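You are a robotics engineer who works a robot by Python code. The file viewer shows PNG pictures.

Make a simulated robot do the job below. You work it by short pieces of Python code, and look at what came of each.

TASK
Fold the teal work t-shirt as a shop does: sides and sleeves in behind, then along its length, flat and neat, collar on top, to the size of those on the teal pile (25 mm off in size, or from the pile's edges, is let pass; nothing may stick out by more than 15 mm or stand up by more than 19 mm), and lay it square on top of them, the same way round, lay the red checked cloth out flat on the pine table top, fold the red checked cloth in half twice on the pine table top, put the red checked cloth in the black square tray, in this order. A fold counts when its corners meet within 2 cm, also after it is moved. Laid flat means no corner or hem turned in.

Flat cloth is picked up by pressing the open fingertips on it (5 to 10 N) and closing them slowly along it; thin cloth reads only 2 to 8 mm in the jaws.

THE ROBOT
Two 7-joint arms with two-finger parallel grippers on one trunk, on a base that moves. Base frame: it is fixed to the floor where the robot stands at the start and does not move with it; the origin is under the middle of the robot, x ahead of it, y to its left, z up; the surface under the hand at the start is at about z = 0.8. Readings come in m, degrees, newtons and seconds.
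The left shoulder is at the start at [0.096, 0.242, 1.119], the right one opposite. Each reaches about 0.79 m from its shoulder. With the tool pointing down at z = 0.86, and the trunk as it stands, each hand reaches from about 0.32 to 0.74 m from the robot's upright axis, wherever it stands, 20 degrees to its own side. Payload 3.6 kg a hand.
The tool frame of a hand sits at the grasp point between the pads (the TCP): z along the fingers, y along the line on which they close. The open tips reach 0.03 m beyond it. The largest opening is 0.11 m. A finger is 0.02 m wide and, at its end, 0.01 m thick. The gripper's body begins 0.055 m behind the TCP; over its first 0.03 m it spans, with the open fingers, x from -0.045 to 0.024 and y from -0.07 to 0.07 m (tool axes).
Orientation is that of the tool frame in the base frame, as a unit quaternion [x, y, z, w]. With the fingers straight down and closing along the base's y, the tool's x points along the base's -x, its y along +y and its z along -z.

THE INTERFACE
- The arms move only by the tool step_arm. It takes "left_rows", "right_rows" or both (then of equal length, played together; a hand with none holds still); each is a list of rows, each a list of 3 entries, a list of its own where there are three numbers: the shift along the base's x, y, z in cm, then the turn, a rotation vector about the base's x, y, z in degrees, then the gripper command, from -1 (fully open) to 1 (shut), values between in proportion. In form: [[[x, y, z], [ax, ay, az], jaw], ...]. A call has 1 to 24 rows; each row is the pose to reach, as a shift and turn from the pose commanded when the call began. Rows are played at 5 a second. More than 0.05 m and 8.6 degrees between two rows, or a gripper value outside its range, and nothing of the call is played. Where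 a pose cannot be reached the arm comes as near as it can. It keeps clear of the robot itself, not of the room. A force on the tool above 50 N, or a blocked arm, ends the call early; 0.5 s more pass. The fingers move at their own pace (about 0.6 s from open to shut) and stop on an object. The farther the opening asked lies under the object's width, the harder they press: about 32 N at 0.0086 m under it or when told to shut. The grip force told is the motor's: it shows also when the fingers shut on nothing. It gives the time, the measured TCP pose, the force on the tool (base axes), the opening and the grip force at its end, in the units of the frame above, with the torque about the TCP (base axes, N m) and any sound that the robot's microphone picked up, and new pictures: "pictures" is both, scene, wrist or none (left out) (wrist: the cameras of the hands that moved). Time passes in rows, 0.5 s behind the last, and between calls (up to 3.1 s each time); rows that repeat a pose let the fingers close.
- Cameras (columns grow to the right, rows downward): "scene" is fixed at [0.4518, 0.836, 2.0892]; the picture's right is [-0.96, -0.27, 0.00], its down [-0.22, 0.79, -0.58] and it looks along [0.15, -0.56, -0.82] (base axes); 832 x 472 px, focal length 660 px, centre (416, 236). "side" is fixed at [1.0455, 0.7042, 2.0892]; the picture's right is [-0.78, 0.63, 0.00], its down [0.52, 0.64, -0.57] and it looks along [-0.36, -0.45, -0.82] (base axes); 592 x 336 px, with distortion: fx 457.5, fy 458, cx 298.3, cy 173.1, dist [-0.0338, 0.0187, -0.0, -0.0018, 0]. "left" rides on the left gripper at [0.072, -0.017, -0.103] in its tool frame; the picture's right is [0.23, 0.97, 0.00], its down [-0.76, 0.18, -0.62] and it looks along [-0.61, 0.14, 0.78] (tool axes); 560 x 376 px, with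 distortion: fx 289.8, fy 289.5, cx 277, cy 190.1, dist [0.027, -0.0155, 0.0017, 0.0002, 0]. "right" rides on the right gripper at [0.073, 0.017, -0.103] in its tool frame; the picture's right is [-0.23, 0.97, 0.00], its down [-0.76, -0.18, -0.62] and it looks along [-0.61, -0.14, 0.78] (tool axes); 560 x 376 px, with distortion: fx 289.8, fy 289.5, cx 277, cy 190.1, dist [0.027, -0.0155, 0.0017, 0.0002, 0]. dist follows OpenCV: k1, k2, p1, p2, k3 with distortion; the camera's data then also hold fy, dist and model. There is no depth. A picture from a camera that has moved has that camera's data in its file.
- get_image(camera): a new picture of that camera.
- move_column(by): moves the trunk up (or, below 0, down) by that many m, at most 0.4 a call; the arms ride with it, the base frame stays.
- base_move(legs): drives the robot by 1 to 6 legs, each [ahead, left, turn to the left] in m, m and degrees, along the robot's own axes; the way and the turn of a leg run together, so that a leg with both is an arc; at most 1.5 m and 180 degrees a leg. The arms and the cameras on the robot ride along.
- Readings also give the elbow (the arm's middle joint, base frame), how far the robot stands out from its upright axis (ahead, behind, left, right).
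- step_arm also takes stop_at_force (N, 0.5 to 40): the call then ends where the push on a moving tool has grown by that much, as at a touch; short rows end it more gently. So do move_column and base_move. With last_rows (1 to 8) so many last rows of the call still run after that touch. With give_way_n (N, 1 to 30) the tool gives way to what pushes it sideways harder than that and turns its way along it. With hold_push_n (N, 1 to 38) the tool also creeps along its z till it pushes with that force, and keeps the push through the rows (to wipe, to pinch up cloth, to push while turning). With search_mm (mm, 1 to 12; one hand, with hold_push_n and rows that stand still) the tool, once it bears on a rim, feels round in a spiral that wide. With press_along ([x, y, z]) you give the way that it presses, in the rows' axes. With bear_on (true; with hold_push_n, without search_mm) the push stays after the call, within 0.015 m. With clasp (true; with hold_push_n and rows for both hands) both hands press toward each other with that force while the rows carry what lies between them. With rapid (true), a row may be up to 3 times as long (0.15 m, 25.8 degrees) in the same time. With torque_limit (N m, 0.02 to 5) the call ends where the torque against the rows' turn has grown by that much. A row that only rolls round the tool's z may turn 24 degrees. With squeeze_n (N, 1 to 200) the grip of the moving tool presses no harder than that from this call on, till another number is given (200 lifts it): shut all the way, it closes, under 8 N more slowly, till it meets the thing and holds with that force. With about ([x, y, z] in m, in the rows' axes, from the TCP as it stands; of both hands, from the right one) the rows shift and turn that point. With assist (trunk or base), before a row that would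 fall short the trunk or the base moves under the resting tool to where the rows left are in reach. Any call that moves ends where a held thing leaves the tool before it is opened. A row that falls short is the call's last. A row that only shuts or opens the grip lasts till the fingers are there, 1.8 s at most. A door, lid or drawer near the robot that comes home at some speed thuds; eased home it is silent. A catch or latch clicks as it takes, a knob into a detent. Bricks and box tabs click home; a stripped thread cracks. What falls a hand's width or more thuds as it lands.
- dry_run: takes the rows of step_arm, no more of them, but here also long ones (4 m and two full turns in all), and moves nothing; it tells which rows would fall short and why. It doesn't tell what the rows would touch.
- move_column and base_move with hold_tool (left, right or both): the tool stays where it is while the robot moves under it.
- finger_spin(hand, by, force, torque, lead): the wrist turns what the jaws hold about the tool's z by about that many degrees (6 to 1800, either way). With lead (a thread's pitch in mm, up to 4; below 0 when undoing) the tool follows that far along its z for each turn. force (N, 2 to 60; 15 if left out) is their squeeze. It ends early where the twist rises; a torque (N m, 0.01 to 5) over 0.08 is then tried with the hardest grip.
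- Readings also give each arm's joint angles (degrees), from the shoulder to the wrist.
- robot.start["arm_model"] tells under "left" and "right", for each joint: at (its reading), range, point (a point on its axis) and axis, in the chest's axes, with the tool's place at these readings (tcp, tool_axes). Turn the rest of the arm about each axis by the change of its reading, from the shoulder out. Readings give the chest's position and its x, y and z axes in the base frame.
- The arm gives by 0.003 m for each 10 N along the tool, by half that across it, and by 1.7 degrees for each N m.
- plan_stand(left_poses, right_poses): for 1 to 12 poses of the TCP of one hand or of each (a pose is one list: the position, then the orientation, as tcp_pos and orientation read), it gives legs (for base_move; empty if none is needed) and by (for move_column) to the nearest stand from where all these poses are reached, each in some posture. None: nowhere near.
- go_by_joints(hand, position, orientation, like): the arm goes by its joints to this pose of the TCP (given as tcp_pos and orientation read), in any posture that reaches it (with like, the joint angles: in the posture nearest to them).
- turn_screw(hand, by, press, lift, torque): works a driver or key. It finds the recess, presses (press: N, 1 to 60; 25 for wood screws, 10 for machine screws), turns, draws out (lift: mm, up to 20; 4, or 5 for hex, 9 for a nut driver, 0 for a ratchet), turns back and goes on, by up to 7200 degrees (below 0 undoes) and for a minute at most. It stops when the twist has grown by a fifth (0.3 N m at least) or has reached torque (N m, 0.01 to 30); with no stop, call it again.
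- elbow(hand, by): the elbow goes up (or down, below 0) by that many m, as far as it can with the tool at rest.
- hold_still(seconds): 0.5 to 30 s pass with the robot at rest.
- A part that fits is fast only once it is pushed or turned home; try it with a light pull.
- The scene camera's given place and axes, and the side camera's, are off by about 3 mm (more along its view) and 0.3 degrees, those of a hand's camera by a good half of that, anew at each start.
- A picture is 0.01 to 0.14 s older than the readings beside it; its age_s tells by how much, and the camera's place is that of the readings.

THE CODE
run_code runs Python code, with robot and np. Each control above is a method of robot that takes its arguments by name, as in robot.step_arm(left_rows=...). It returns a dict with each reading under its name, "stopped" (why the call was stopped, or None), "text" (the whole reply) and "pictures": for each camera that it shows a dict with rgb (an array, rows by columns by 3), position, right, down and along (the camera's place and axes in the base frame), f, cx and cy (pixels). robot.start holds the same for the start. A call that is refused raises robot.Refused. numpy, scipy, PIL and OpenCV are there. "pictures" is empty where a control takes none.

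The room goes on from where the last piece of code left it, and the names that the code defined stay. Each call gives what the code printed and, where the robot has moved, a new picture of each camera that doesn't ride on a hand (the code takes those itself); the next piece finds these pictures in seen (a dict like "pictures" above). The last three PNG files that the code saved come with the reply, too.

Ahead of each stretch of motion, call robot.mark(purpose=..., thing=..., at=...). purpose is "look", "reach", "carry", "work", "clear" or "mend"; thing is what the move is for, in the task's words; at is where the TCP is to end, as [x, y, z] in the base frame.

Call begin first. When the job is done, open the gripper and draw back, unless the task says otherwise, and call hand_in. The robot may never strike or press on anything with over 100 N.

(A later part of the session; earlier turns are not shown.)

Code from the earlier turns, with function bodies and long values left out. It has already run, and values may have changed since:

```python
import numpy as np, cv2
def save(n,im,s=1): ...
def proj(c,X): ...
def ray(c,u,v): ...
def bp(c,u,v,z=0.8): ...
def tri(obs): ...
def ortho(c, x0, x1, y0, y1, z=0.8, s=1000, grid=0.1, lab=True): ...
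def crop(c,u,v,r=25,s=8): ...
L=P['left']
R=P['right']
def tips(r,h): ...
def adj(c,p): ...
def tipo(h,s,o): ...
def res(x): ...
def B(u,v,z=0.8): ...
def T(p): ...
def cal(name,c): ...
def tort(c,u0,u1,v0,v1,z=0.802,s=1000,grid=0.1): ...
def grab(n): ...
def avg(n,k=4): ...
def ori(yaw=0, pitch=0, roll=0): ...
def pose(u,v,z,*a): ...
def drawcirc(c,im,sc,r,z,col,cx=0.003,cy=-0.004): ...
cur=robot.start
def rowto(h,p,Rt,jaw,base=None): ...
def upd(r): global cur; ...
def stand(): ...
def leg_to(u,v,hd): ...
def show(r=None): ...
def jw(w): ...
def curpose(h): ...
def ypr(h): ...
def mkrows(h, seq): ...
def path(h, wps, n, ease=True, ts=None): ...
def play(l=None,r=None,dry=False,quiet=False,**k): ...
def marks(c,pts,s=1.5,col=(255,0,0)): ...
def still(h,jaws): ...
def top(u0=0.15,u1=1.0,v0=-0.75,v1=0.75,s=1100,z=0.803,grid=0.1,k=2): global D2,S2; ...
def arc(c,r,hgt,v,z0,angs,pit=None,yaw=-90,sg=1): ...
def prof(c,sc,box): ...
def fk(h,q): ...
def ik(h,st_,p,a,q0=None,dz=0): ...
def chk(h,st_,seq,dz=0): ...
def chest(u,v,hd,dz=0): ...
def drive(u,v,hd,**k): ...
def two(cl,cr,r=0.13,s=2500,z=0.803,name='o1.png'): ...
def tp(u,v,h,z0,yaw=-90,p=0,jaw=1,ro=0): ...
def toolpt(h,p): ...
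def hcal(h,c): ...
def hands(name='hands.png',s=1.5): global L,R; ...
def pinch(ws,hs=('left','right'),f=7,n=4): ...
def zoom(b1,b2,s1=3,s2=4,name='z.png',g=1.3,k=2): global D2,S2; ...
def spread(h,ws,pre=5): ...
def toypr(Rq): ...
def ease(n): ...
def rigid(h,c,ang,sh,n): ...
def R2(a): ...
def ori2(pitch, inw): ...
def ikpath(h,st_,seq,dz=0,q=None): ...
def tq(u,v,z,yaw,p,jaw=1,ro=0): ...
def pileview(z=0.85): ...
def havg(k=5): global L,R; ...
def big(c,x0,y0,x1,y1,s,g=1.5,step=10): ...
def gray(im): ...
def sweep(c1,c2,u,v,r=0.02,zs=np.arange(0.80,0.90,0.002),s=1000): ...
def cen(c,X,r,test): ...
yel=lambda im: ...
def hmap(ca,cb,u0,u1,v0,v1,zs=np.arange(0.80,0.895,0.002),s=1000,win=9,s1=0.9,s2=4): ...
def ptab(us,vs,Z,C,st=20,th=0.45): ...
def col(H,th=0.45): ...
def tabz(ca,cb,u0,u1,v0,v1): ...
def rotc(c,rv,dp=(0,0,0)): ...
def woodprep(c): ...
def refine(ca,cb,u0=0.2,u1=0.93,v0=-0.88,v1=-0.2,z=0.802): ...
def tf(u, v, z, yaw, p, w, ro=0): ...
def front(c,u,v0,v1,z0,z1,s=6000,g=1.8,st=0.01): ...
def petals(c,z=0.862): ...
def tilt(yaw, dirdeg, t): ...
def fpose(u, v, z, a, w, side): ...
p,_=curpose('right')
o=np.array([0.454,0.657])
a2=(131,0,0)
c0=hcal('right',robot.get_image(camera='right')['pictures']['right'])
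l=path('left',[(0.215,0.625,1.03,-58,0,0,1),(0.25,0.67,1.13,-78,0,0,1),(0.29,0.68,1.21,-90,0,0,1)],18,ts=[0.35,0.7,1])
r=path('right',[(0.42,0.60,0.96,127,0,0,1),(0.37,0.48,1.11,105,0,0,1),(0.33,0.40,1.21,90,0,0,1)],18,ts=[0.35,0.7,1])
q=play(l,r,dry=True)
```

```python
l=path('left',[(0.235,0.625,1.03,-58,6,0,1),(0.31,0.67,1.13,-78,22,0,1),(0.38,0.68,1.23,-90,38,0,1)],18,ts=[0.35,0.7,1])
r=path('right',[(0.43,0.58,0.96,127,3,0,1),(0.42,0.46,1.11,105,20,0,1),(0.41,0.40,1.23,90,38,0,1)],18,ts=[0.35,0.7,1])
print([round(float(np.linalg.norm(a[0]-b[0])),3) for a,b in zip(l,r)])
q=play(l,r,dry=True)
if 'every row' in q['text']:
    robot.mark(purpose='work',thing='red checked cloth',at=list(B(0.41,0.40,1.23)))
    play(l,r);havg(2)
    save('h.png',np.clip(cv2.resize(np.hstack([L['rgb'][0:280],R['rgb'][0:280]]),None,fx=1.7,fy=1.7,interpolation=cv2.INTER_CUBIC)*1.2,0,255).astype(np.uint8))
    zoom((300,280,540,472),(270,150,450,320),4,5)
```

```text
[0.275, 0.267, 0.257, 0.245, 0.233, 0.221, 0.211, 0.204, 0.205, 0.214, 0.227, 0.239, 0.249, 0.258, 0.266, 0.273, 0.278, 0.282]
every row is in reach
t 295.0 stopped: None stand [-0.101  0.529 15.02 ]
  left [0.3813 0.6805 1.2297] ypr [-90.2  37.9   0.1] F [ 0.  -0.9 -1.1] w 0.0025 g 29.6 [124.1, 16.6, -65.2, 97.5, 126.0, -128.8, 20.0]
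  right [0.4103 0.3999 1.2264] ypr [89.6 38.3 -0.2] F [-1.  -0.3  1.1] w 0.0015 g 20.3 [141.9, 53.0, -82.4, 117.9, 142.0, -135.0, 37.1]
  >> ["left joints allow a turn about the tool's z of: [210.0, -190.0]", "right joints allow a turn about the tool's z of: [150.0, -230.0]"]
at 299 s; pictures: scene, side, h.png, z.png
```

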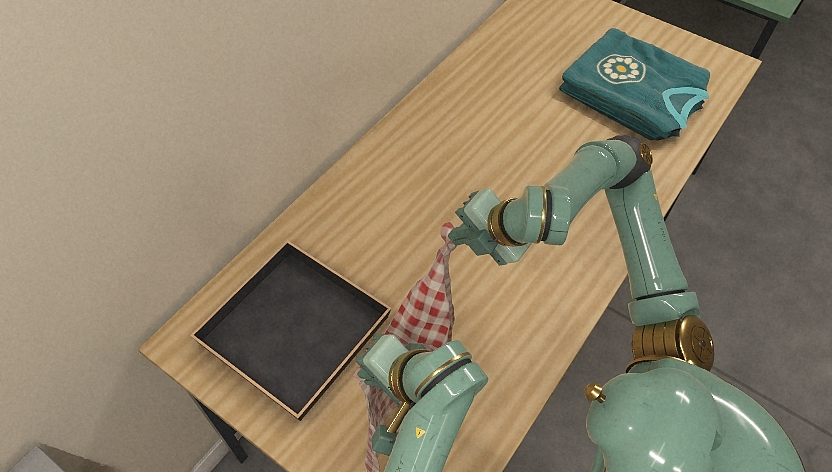

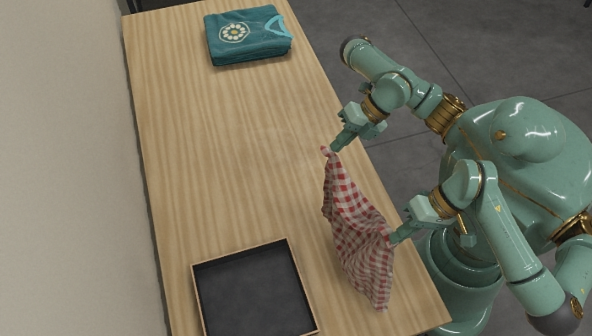

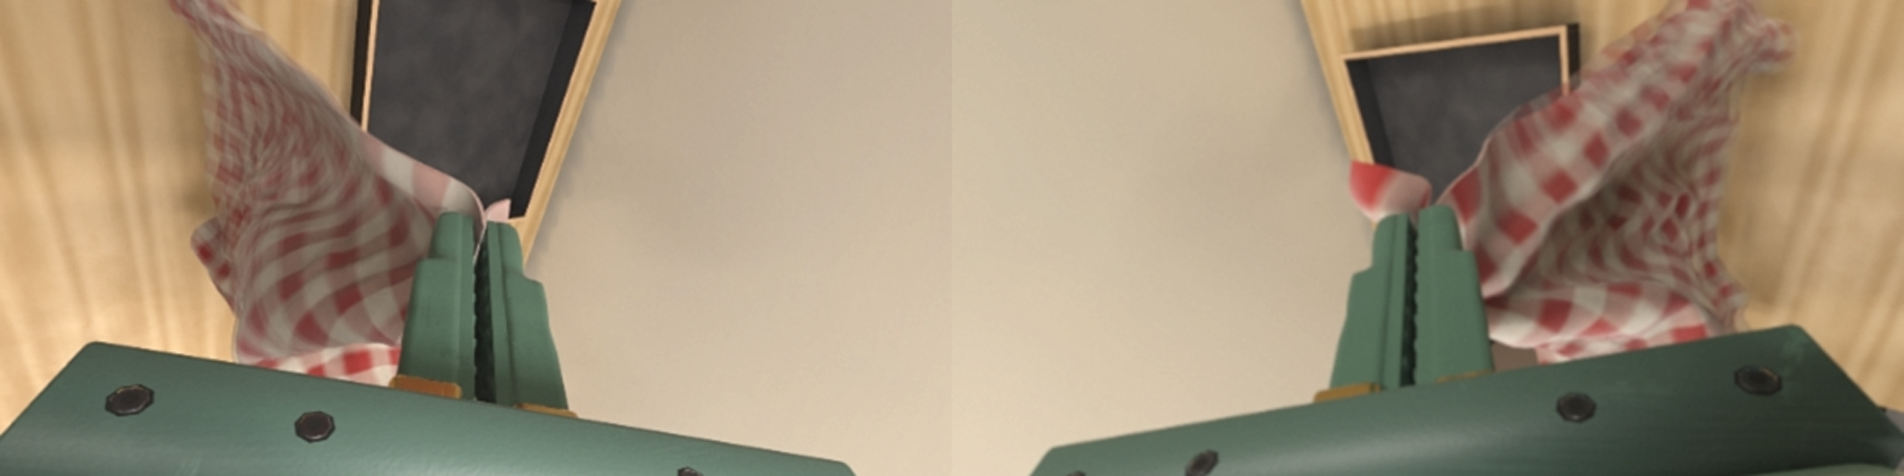

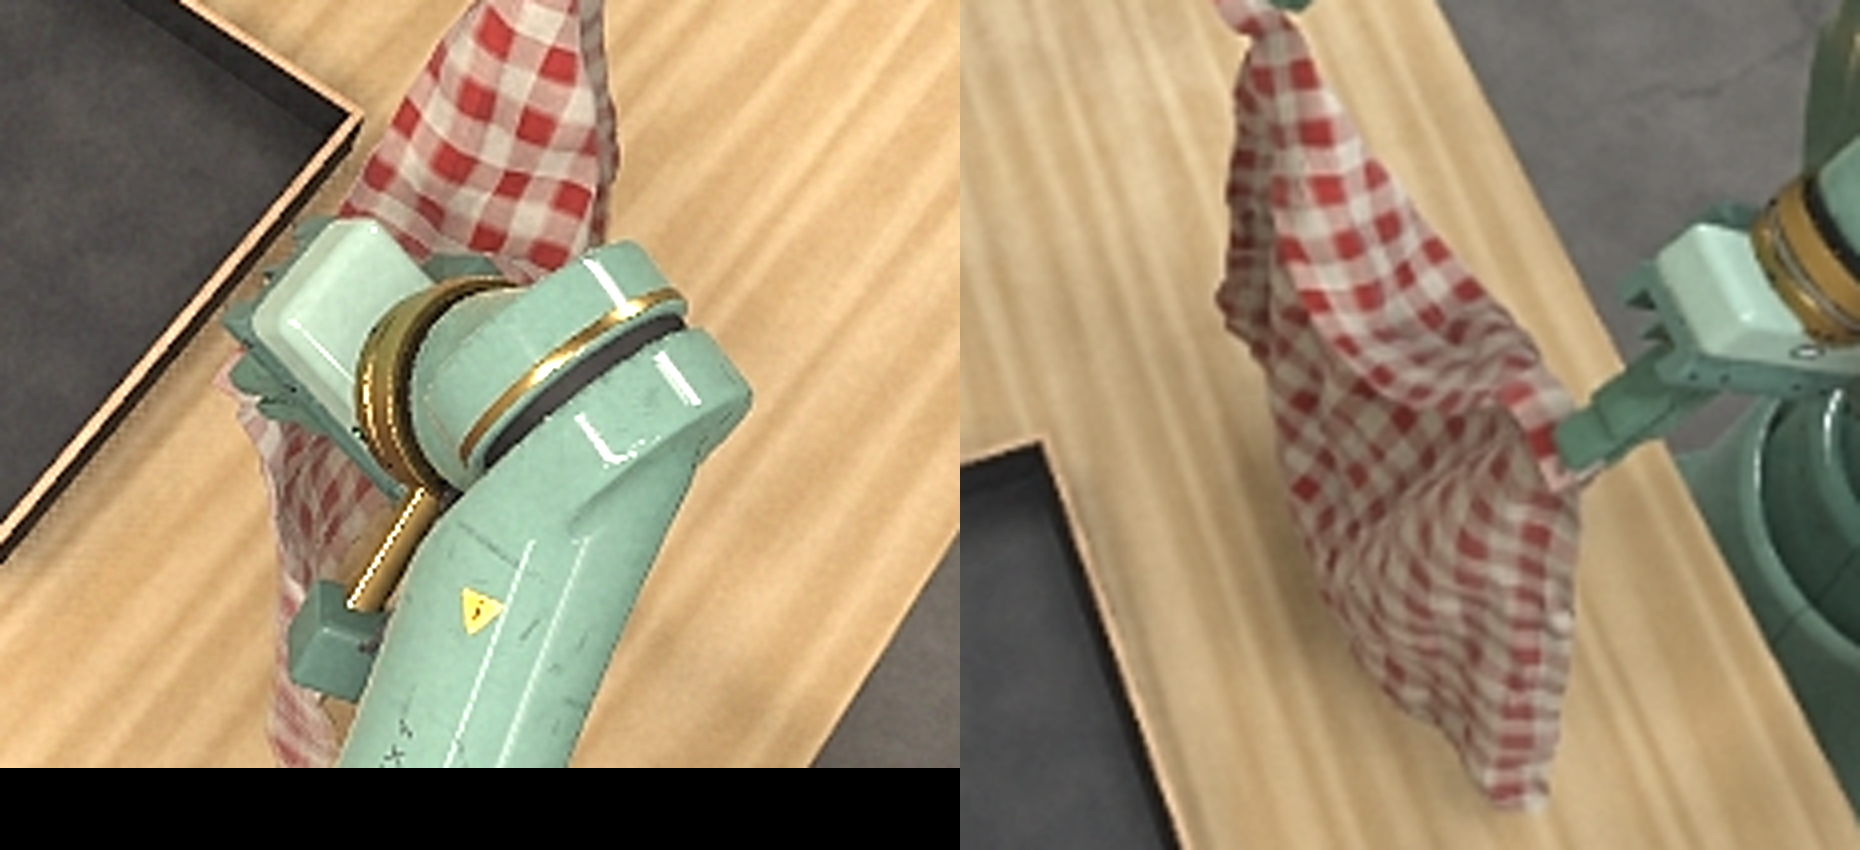

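```python
S2=avg('scene',2);D2=avg('side',3);havg(2)
save('a.png',big(D2,305,135,415,320,8,g=1.6))
save('b.png',np.hstack([big(L,90,0,330,240,4,g=1.5),big(R,220,0,500,240,4,g=1.5)]))
```

```text
at 299 s; pictures: a.png
```

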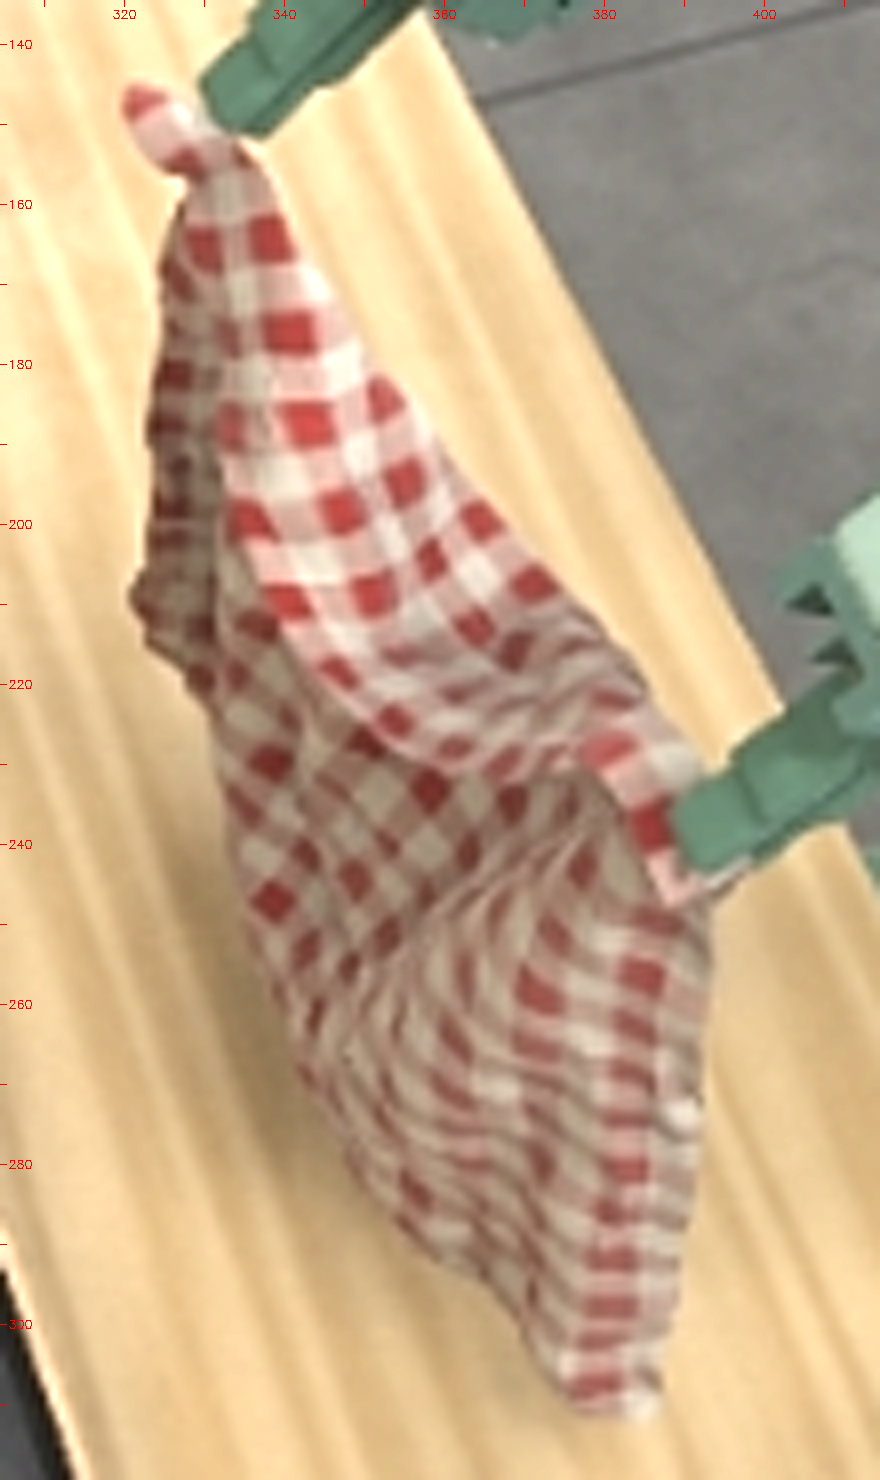

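```python
robot.mark(purpose='carry',thing='red checked cloth',at=list(B(0.12,-0.075,1.0)))
drive(-0.29,0.10,0)
V0=0.10
l=path('left',[tq(0.155,V0+0.13,1.17,-92,30),tq(0.13,V0+0.175,1.02,-90,12)],12)
r=path('right',[tq(0.145,V0-0.19,1.17,88,30),tq(0.13,V0-0.175,1.02,90,12)],12)
print([round(float(np.linalg.norm(a[0]-b[0])),3) for a,b in zip(l,r)])
q=play(l,r,dry=True)
if 'every row' in q['text']:
    play(l,r);hands();S2=avg('scene',1);D2=avg('side',1)
    save('a.png',np.hstack([big(S2,480,180,680,400,4,g=1.3),big(D2,300,80,440,190,8,g=1.5)]))
```

```text
t 302.5 stopped: None stand [-0.287  0.098  0.52 ]
  left [0.2157 0.1195 1.2296] ypr [-108.6   36.3  -11.2] F [-0.1 -1.  -1.1] w 0.0025 g 29.4 [124.2, 16.6, -65.2, 97.6, 126.0, -128.7, 20.1]
  right [ 0.1723 -0.1598  1.2267] ypr [ 71.2  36.8 -11.5] F [-0.7 -0.4  1.5] w 0.0017 g 20.2 [142.0, 53.0, -82.4, 117.8, 142.1, -135.1, 37.0]
[0.287, 0.292, 0.298, 0.305, 0.313, 0.322, 0.33, 0.338, 0.343, 0.347, 0.349, 0.35]
every row is in reach
t 306.3 stopped: None stand [-0.287  0.098  0.52 ]
  left [0.1231 0.2755 1.0492] ypr [-90.1  12.2   0.1] F [ 0.3 -0.2 -0.4] w 0.0025 g 29.4 [114.8, 48.0, -78.3, 129.6, 140.5, -122.9, 34.3]
  right [ 0.1227 -0.0748  1.0495] ypr [89.9 12.2 -0.1] F [-0.5  0.   0.5] w 0.0015 g 20.0 [119.9, 47.7, -83.7, 130.0, 138.9, -117.7, 33.1]
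  >> ["left joints allow a turn about the tool's z of: [230.0, -180.0]", "right joints allow a turn about the tool's z of: [170.0, -240.0]"]
at 308 s; pictures: scene, side, hands.png, a.png
```

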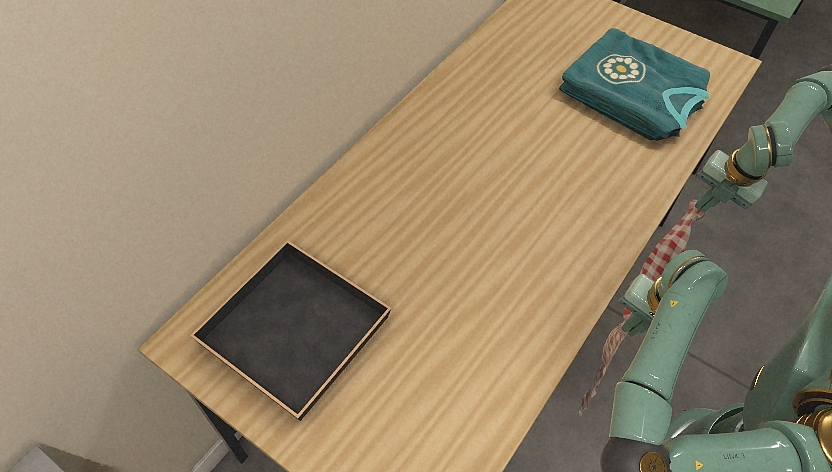

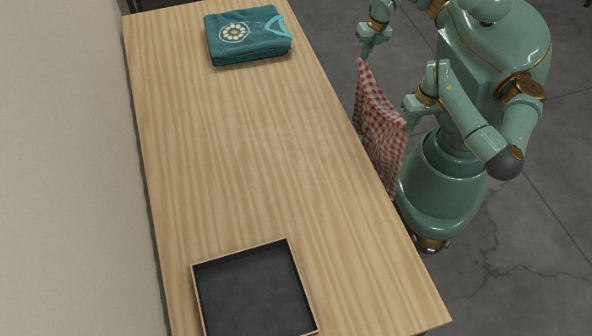

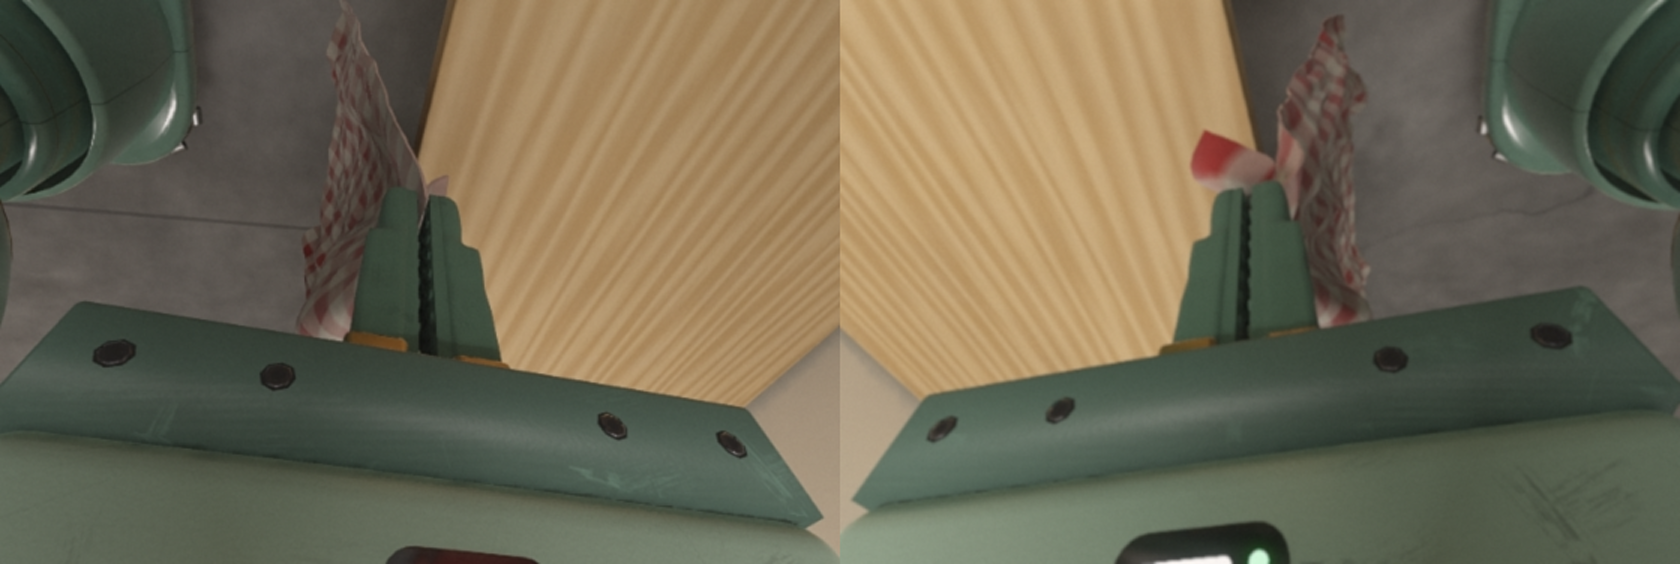

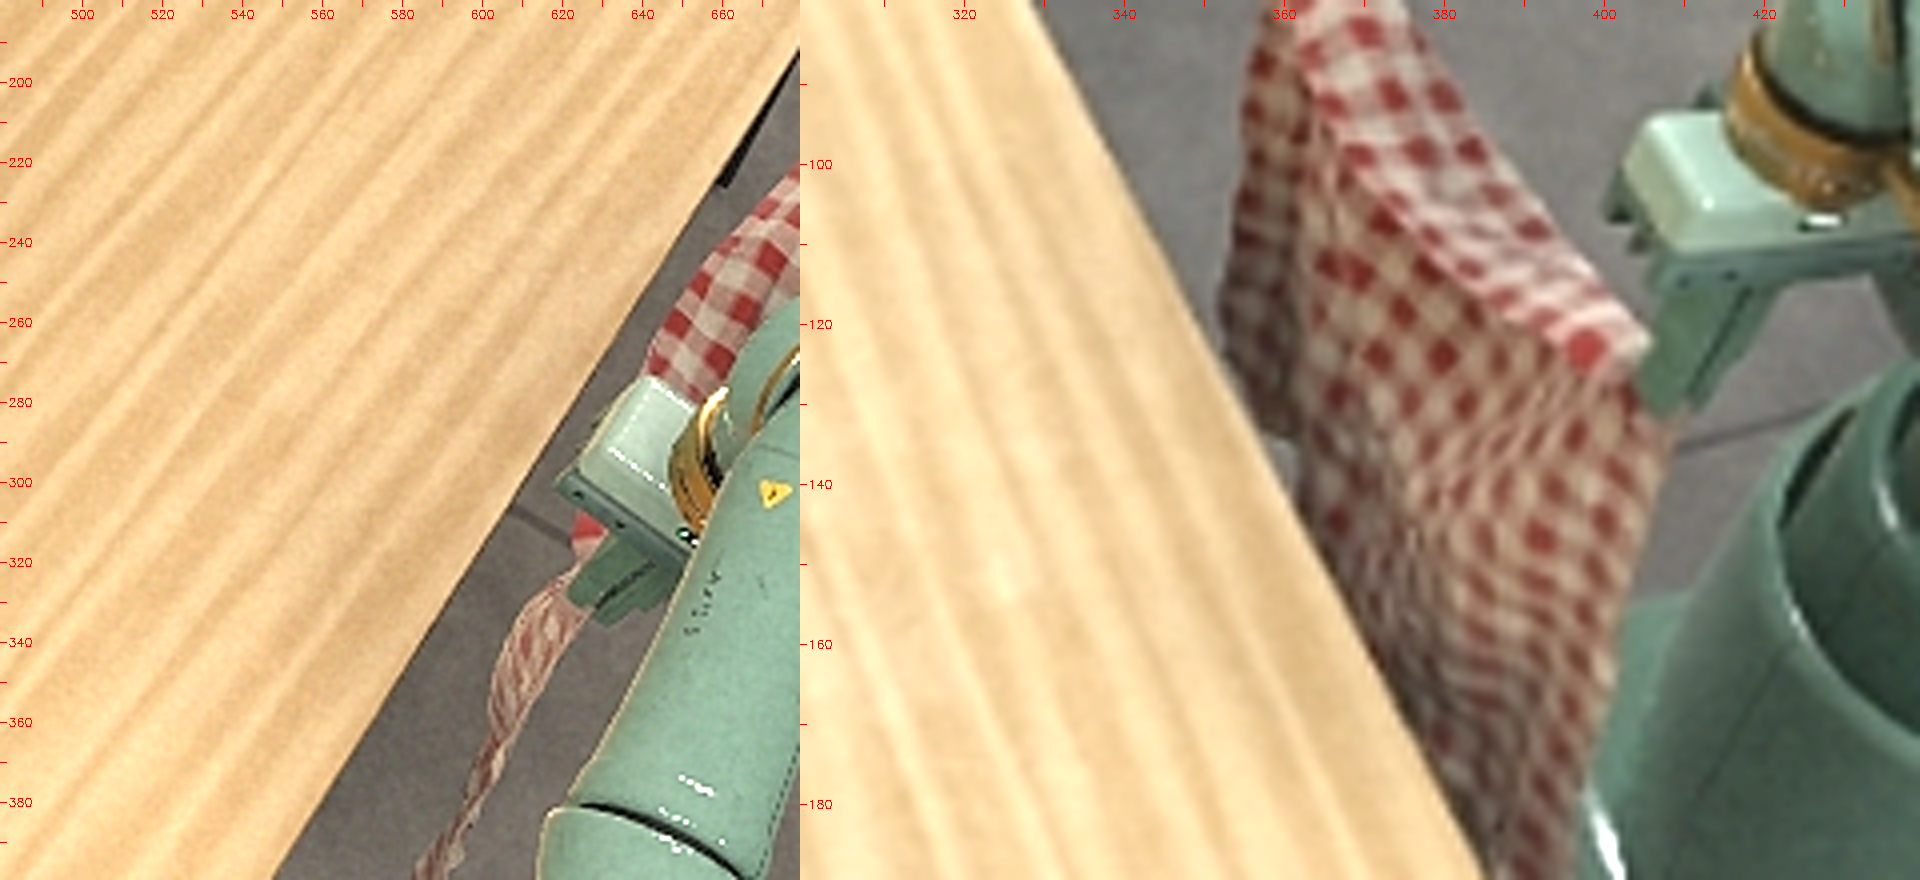

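```python
l=path('left',[tq(0.14,V0+0.205,1.0,-90,12)],7,ease=False)
r=path('right',[tq(0.14,V0-0.205,1.0,90,12)],7,ease=False)
robot.mark(purpose='work',thing='red checked cloth',at=list(B(*r[-1][0])))
play(l,r,stop_at_force=2);hands();S2=avg('scene',1);D2=avg('side',1)
print(np.linalg.norm(curpose('left')[0]-curpose('right')[0]))
save('a.png',np.hstack([big(S2,560,170,730,430,4,g=1.3),big(D2,320,50,440,200,7,g=1.5)[:1040]]))
```

```text
t 310.2 stopped: stopped in row 7 (left hand): the force on the tool changed by as much as was asked; the commanded pose now lies on the row's line, as far along as the tool got stand [-0.287  0.098  0.52 ]
  left [0.1304 0.2951 1.0356] ypr [-90.2  12.    0.1] F [ 0.5 -2.1 -0.2] w 0.0025 g 29.7 [111.4, 51.8, -77.6, 130.0, 137.5, -122.6, 30.2]
  right [ 0.1308 -0.0957  1.0348] ypr [90.4 11.9 -0.1] F [-0.4  1.2  0.2] w 0.0015 g 20.2 [116.6, 51.8, -83.4, 130.3, 136.2, -117.7, 28.6]
  >> ["left joints allow a turn about the tool's z of: [230.0, -180.0]", "right joints allow a turn about the tool's z of: [180.0, -230.0]", "stopped in row 7 (left hand): the force on the tool changed by as much as was asked; the commanded pose now lies on the row's line, as far along as the tool got"]
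0.3908576211358811
at 311 s; pictures: scene, side, hands.png, a.png
```

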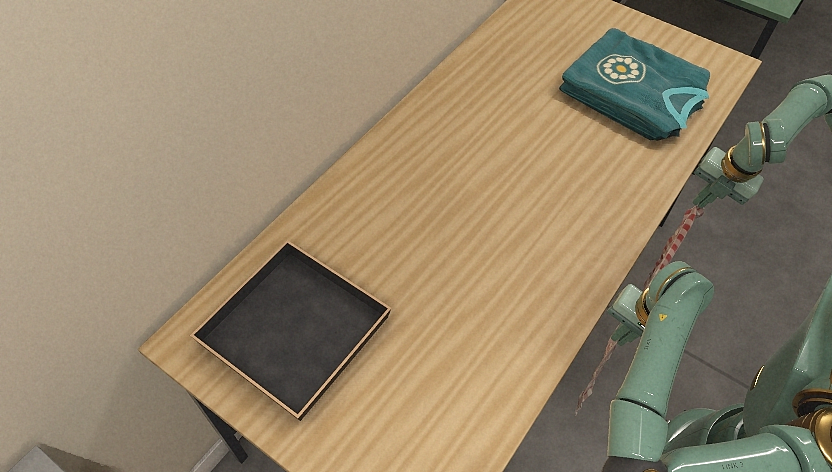

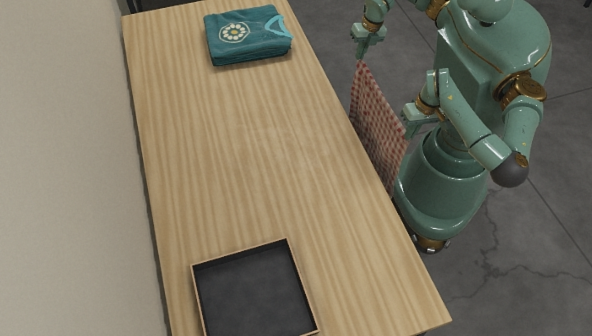

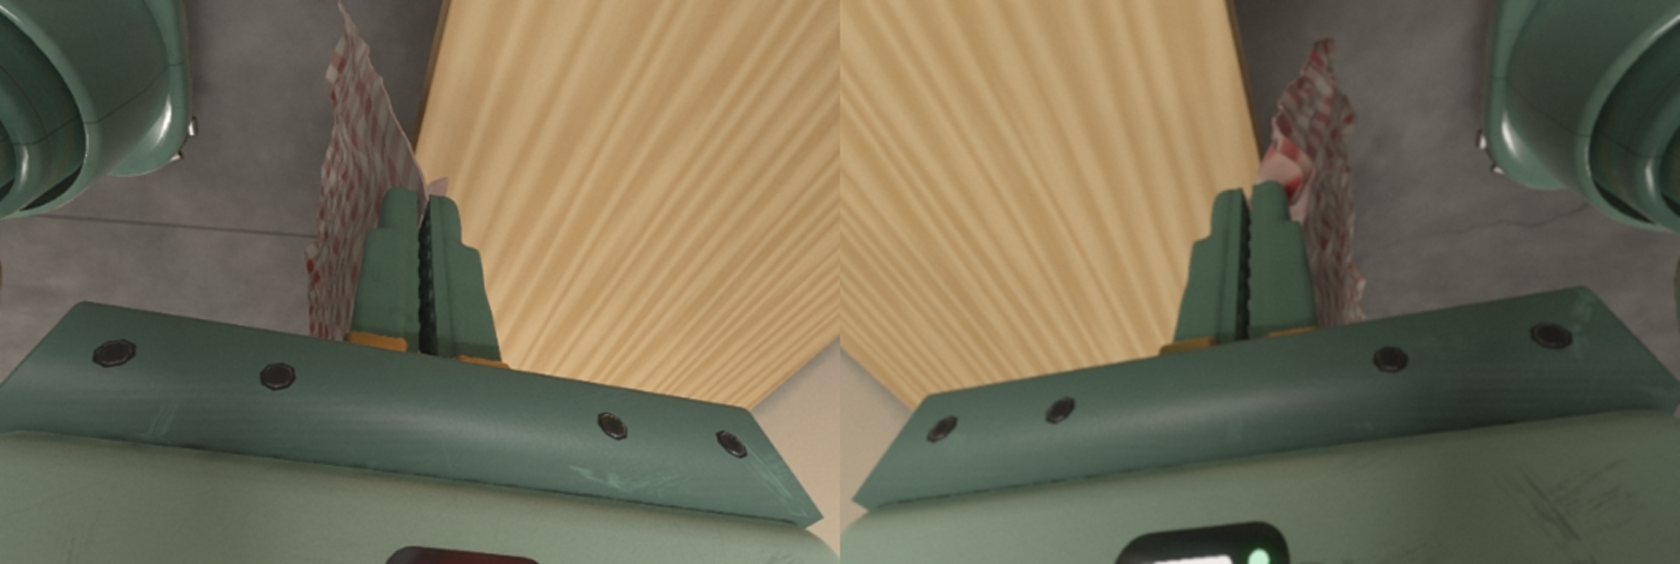

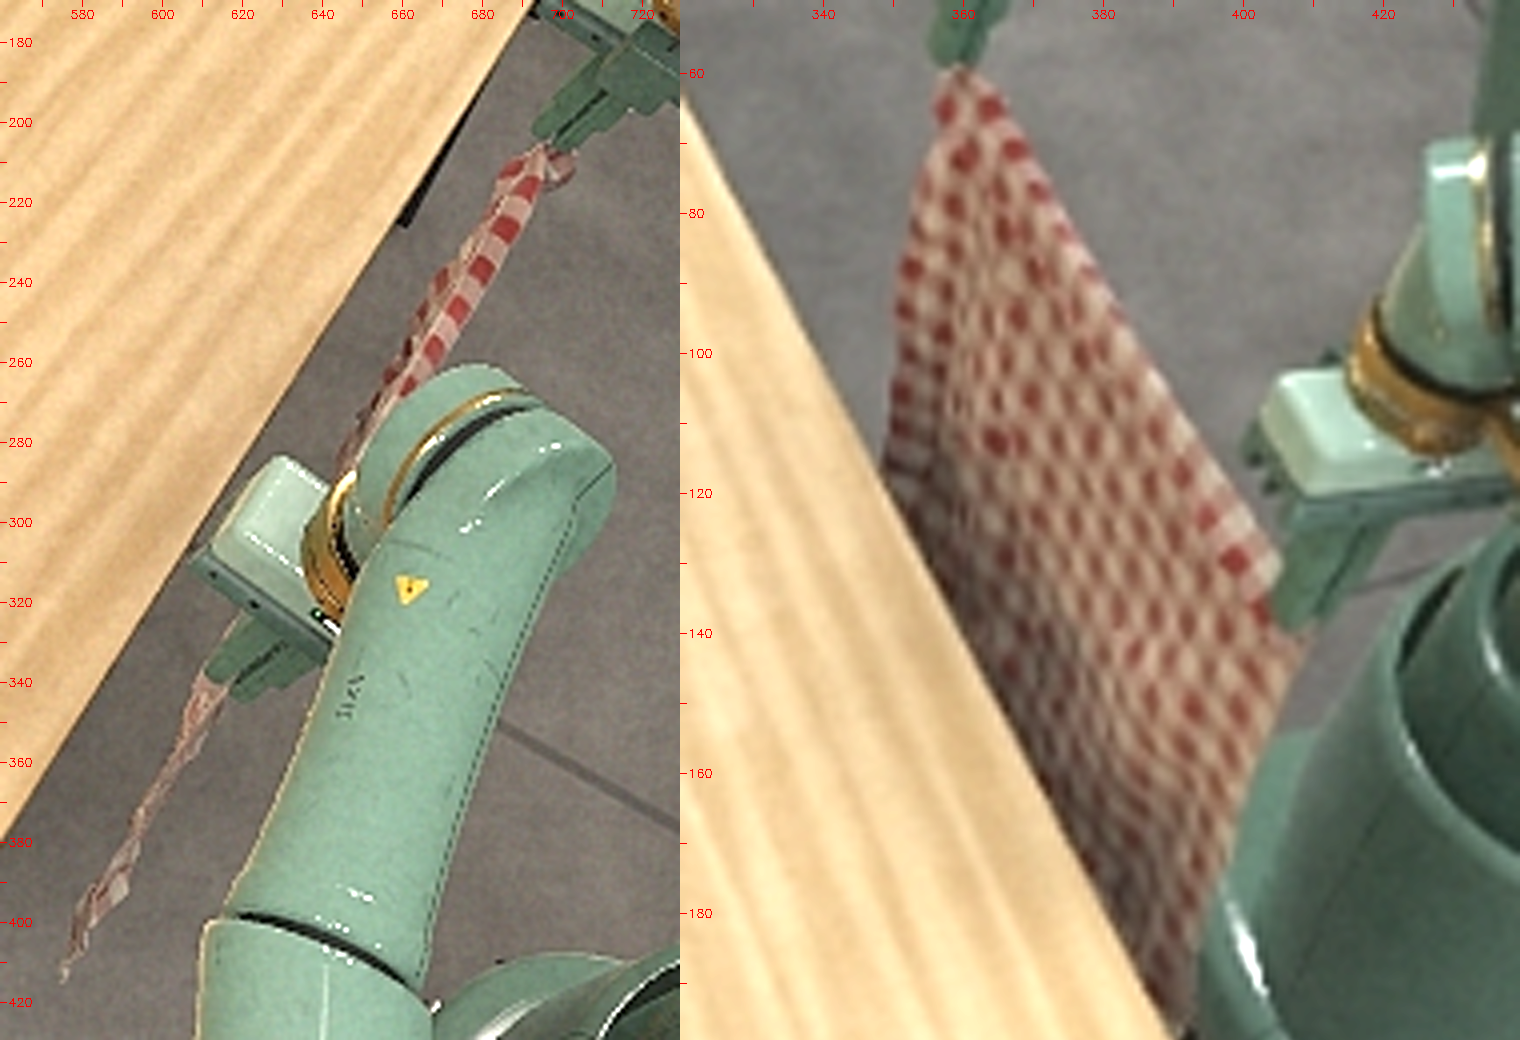

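```python
havg(2)
save('b.png',np.hstack([big(L,190,50,350,240,5,g=1.9),big(R,220,50,380,240,5,g=1.9)]))
S2=avg('scene',2);save('a.png',big(S2,665,185,725,245,14,g=1.5))
```

```text
at 311 s; pictures: b.png, a.png
```

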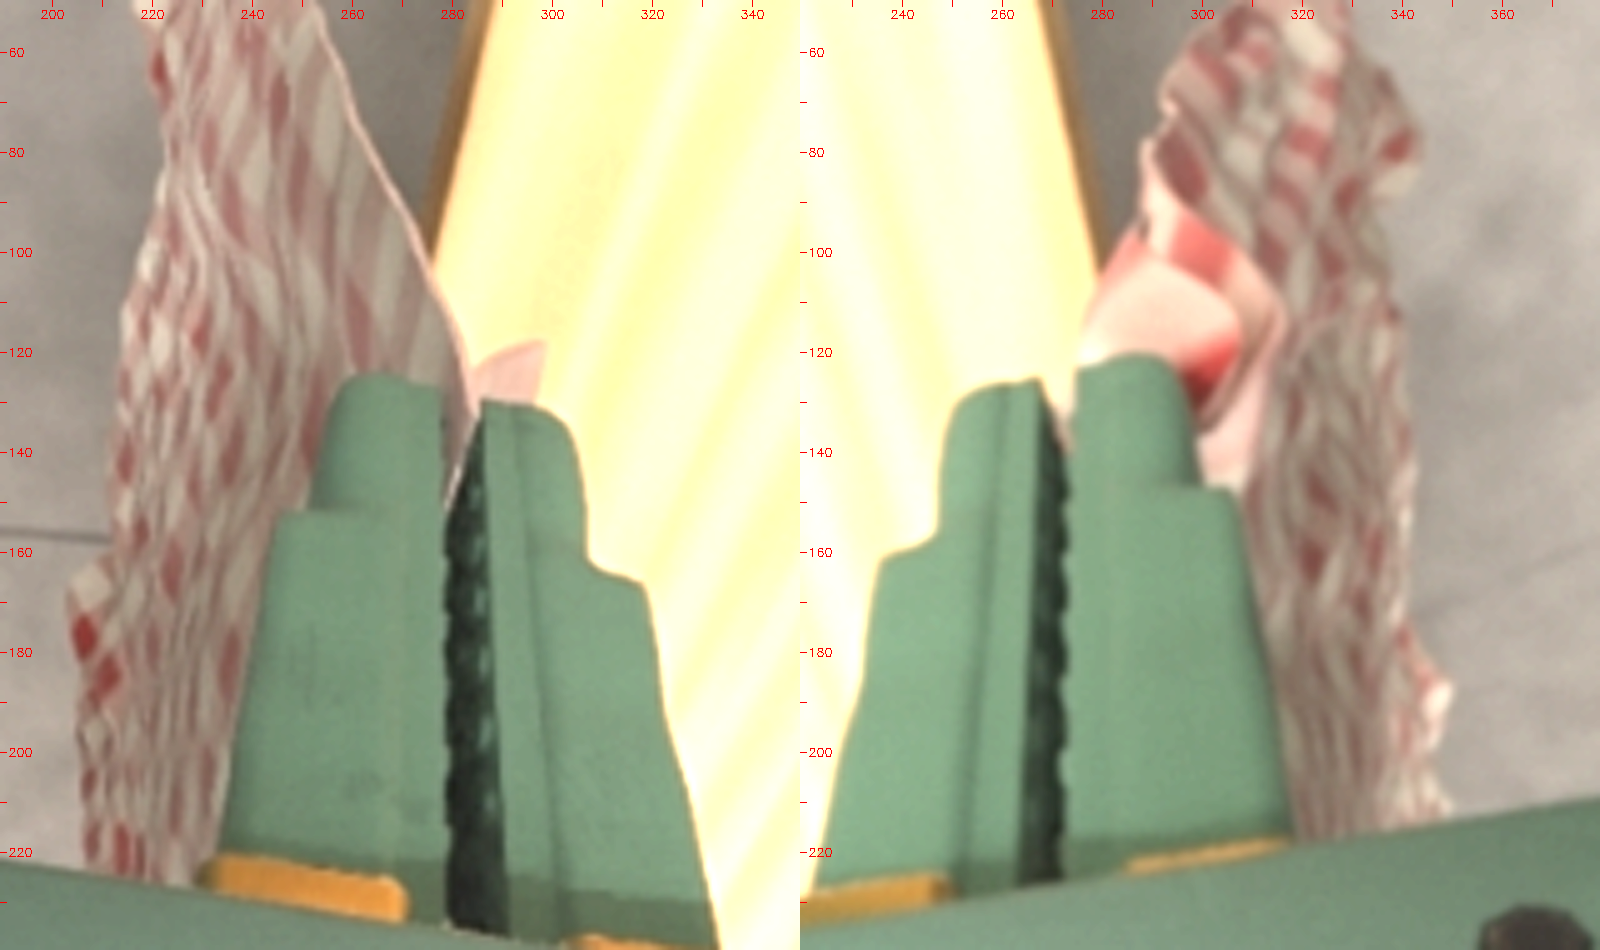

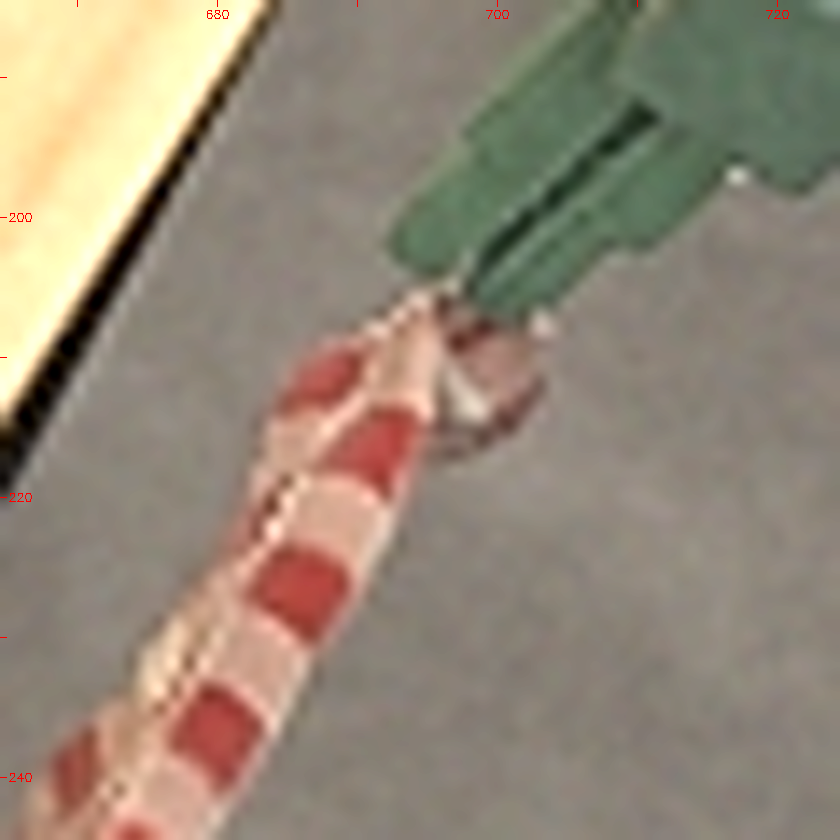

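```python
hw=0.1925
ws=[(0.165,0.91),(0.225,0.85),(0.36,0.83)]
l=path('left',[tq(u,V0+hw,z,-90,12) for u,z in ws],14);r=path('right',[tq(u,V0-hw,z,90,12) for u,z in ws],14)
q=play(l,r,dry=True)
if 'every row' in q['text']:
    robot.mark(purpose='work',thing='red checked cloth',at=list(B(0.635,V0-hw,0.835)))
    play(l,r,quiet=True)
    q=robot.base_move(legs=[leg_to(-0.035,stand()[1],0.5)]);m=dict(cur);m.update(q);upd(m);show()
    hands();top(0.12,0.78,-0.25,0.45,s=1400,k=1)
```

```text
every row is in reach
  >> ["left joints allow a turn about the tool's z of: [150.0, -190.0]", "right joints allow a turn about the tool's z of: [190.0, -150.0]"]
t 319.3 stopped: None stand [-0.041  0.094  0.22 ]
  left [0.6042 0.2933 0.8587] ypr [-89.6  11.8   0. ] F [ 0.1 -0.2 -0.7] w 0.0025 g 30.0 [84.5, 28.3, -72.8, 73.0, 96.4, -101.8, -16.4]
  right [ 0.6047 -0.0924  0.8594] ypr [89.7 12.   0.1] F [-0.6 -0.3  0.4] w 0.0015 g 20.1 [88.1, 29.6, -79.4, 74.3, 98.6, -97.5, -15.3]
at 320 s; pictures: scene, side, hands.png, o1.png, o2.png
```

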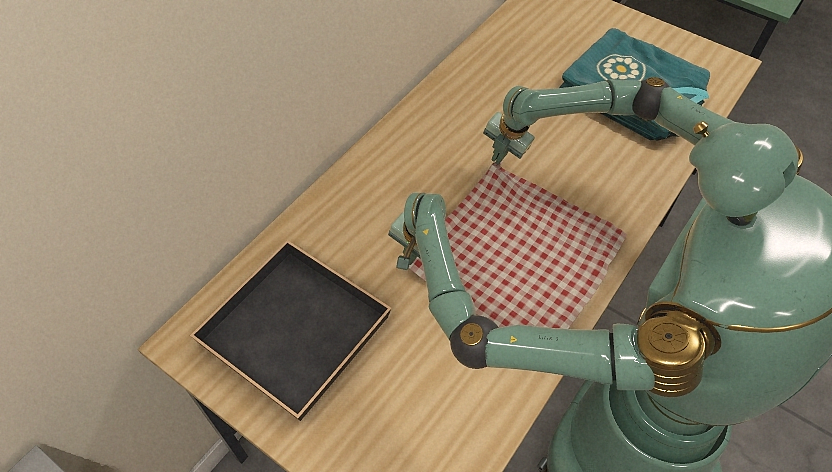

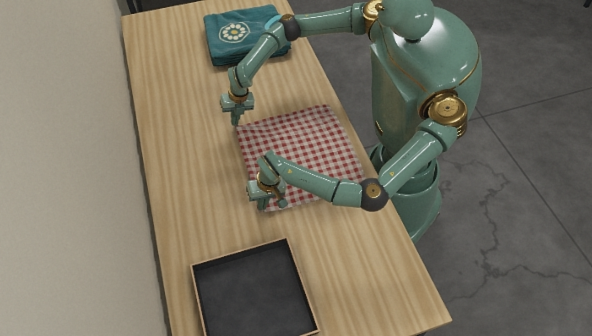

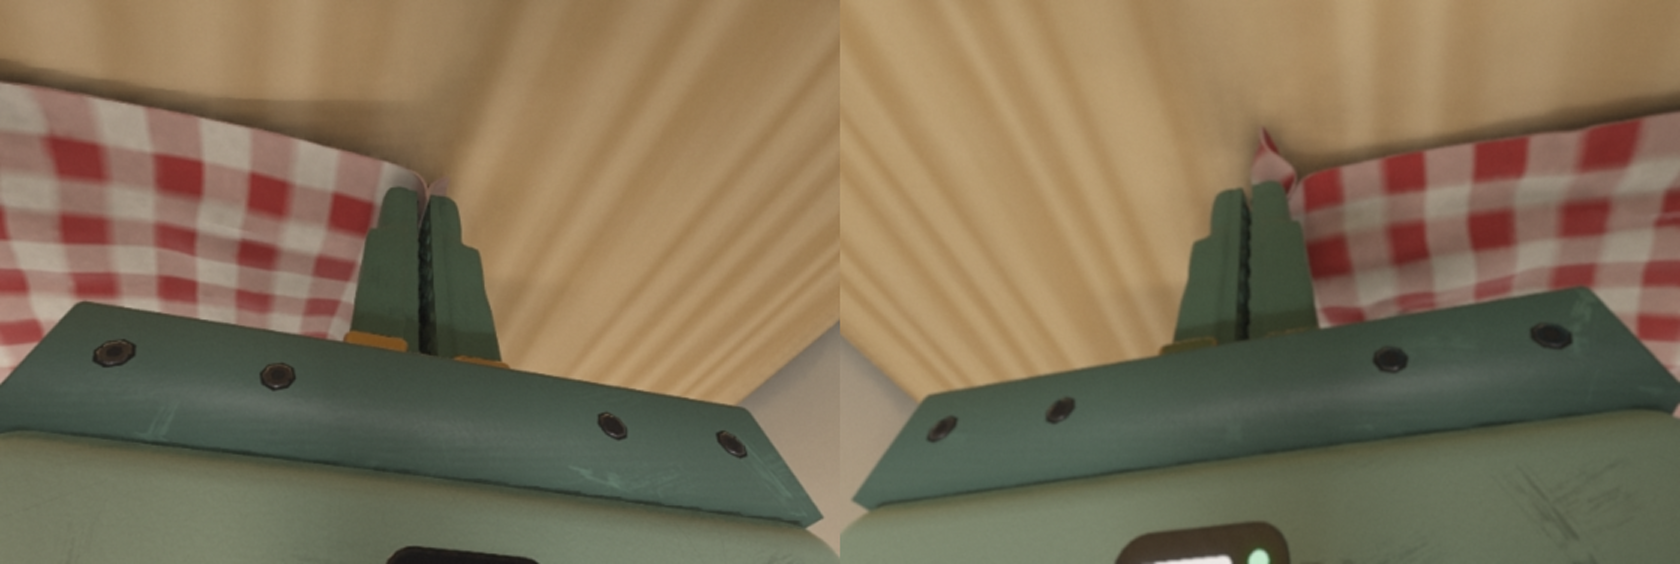

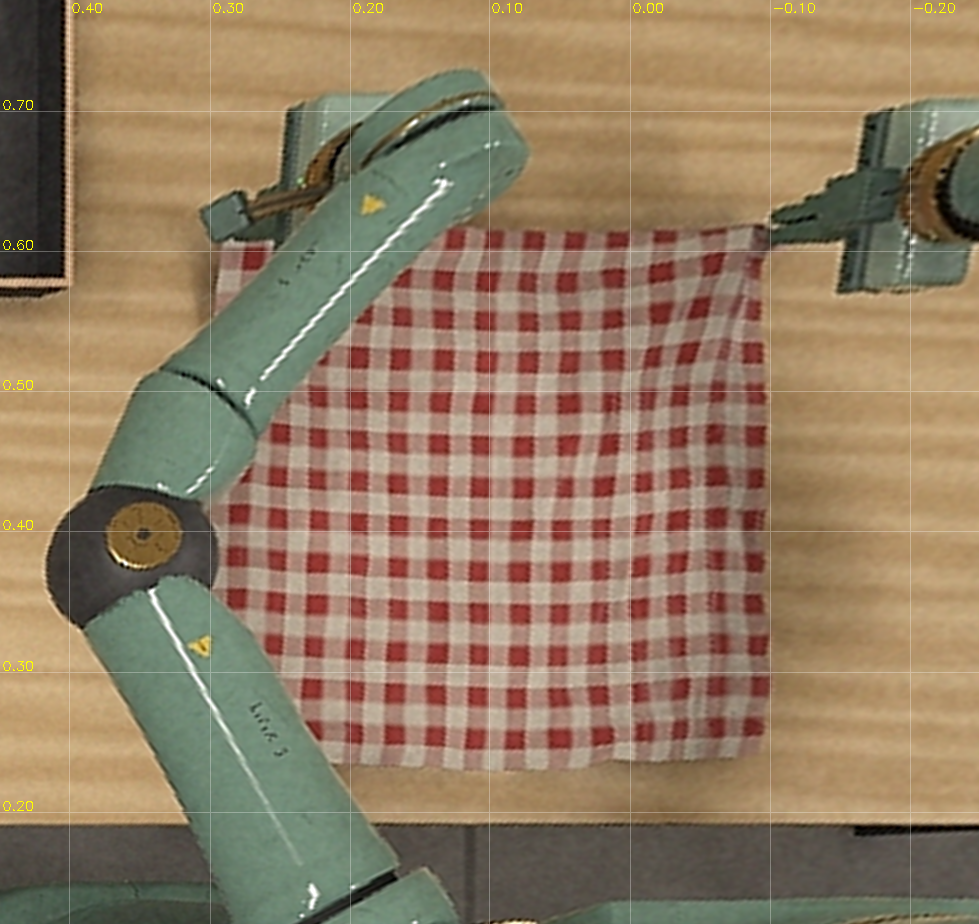

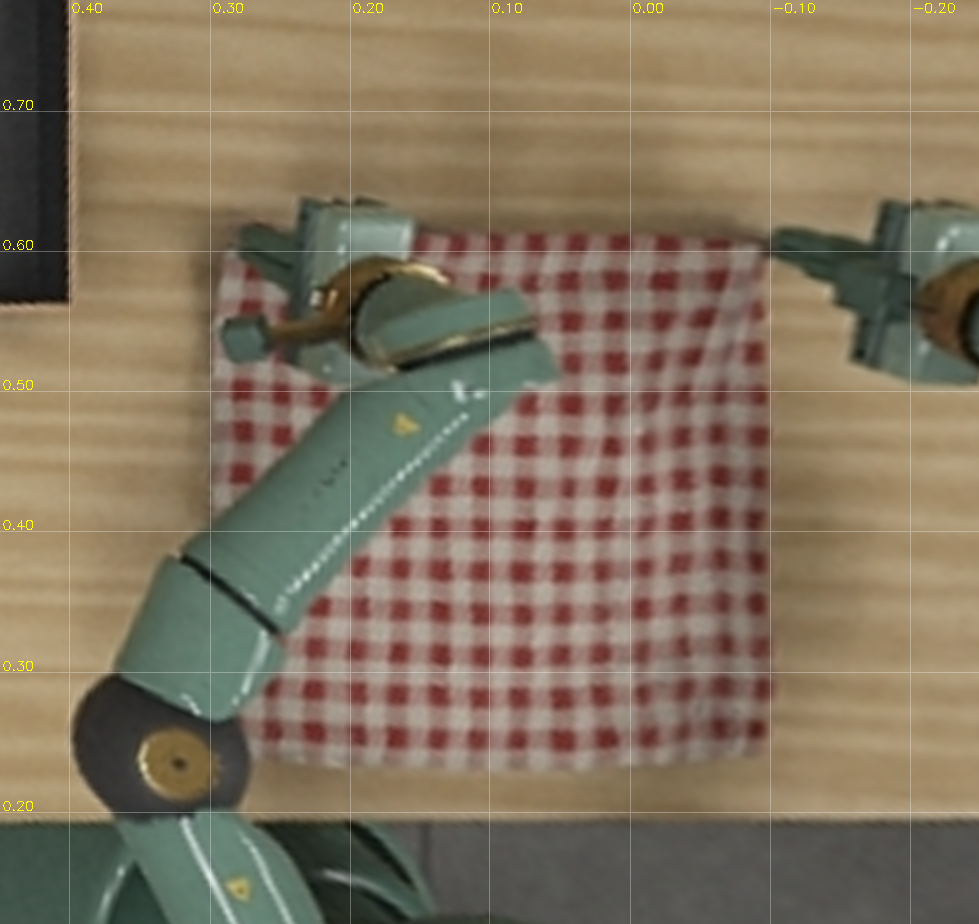

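```python
vl,vr=0.2933,-0.0935
l=path('left',[(0.617,vl,0.8325,-90,0,0,1)],5);r=path('right',[(0.620,vr,0.840,90,4,0,1)],5)
A=lambda *a:np.array(a,float)
l+=[(A(0.617+w/2,vl,0.8318),A(-90,0,0),jw(w)) for w in(0.012,0.022,0.032,0.038)]
r+=[(A(0.620+w/4,vr,0.840),A(90,4,0),jw(w)) for w in(0.012,0.022,0.032,0.038)]
l+=[(A(0.636,vl,z),A(-90,p,0),jw(0.038)) for z,p in((0.838,0),(0.86,1),(0.895,3),(0.93,5),(0.95,6))]
r+=[(A(0.630,vr,z),A(90,p,0),jw(0.038)) for z,p in((0.848,4),(0.87,4),(0.90,5),(0.93,6),(0.95,6))]
q=play(l,r,dry=True)
if 'every row' in q['text']:
    robot.mark(purpose='clear',thing='red checked cloth',at=list(B(0.63,vr,0.95)))
    play(l,r);havg(3);top(0.12,0.78,-0.25,0.45,s=1400,k=2)
    save('h.png',np.clip(cv2.resize(np.hstack([L['rgb'][0:280],R['rgb'][0:280]]),None,fx=1.7,fy=1.7,interpolation=cv2.INTER_CUBIC)*1.3,0,255).astype(np.uint8))
```

```text
every row is in reach
t 322.7 stopped: None stand [-0.041  0.094  0.22 ]
  left [0.6352 0.2937 0.9505] ypr [-89.9   6.    0.2] F [ 0.  -0.1 -0.2] w 0.0375 g 0.0 [95.6, 18.8, -68.8, 53.0, 109.9, -118.3, -19.5]
  right [ 0.6293 -0.0935  0.9501] ypr [90.2  6.   0.1] F [-0.  -0.2  0.1] w 0.0375 g 0.0 [98.2, 21.9, -76.1, 57.5, 114.4, -114.4, -17.8]
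  >> ["left joints allow a turn about the tool's z of: [150.0, -200.0]", "right joints allow a turn about the tool's z of: [200.0, -160.0]"]
at 323 s; pictures: scene, side, o1.png, o2.png, h.png
```

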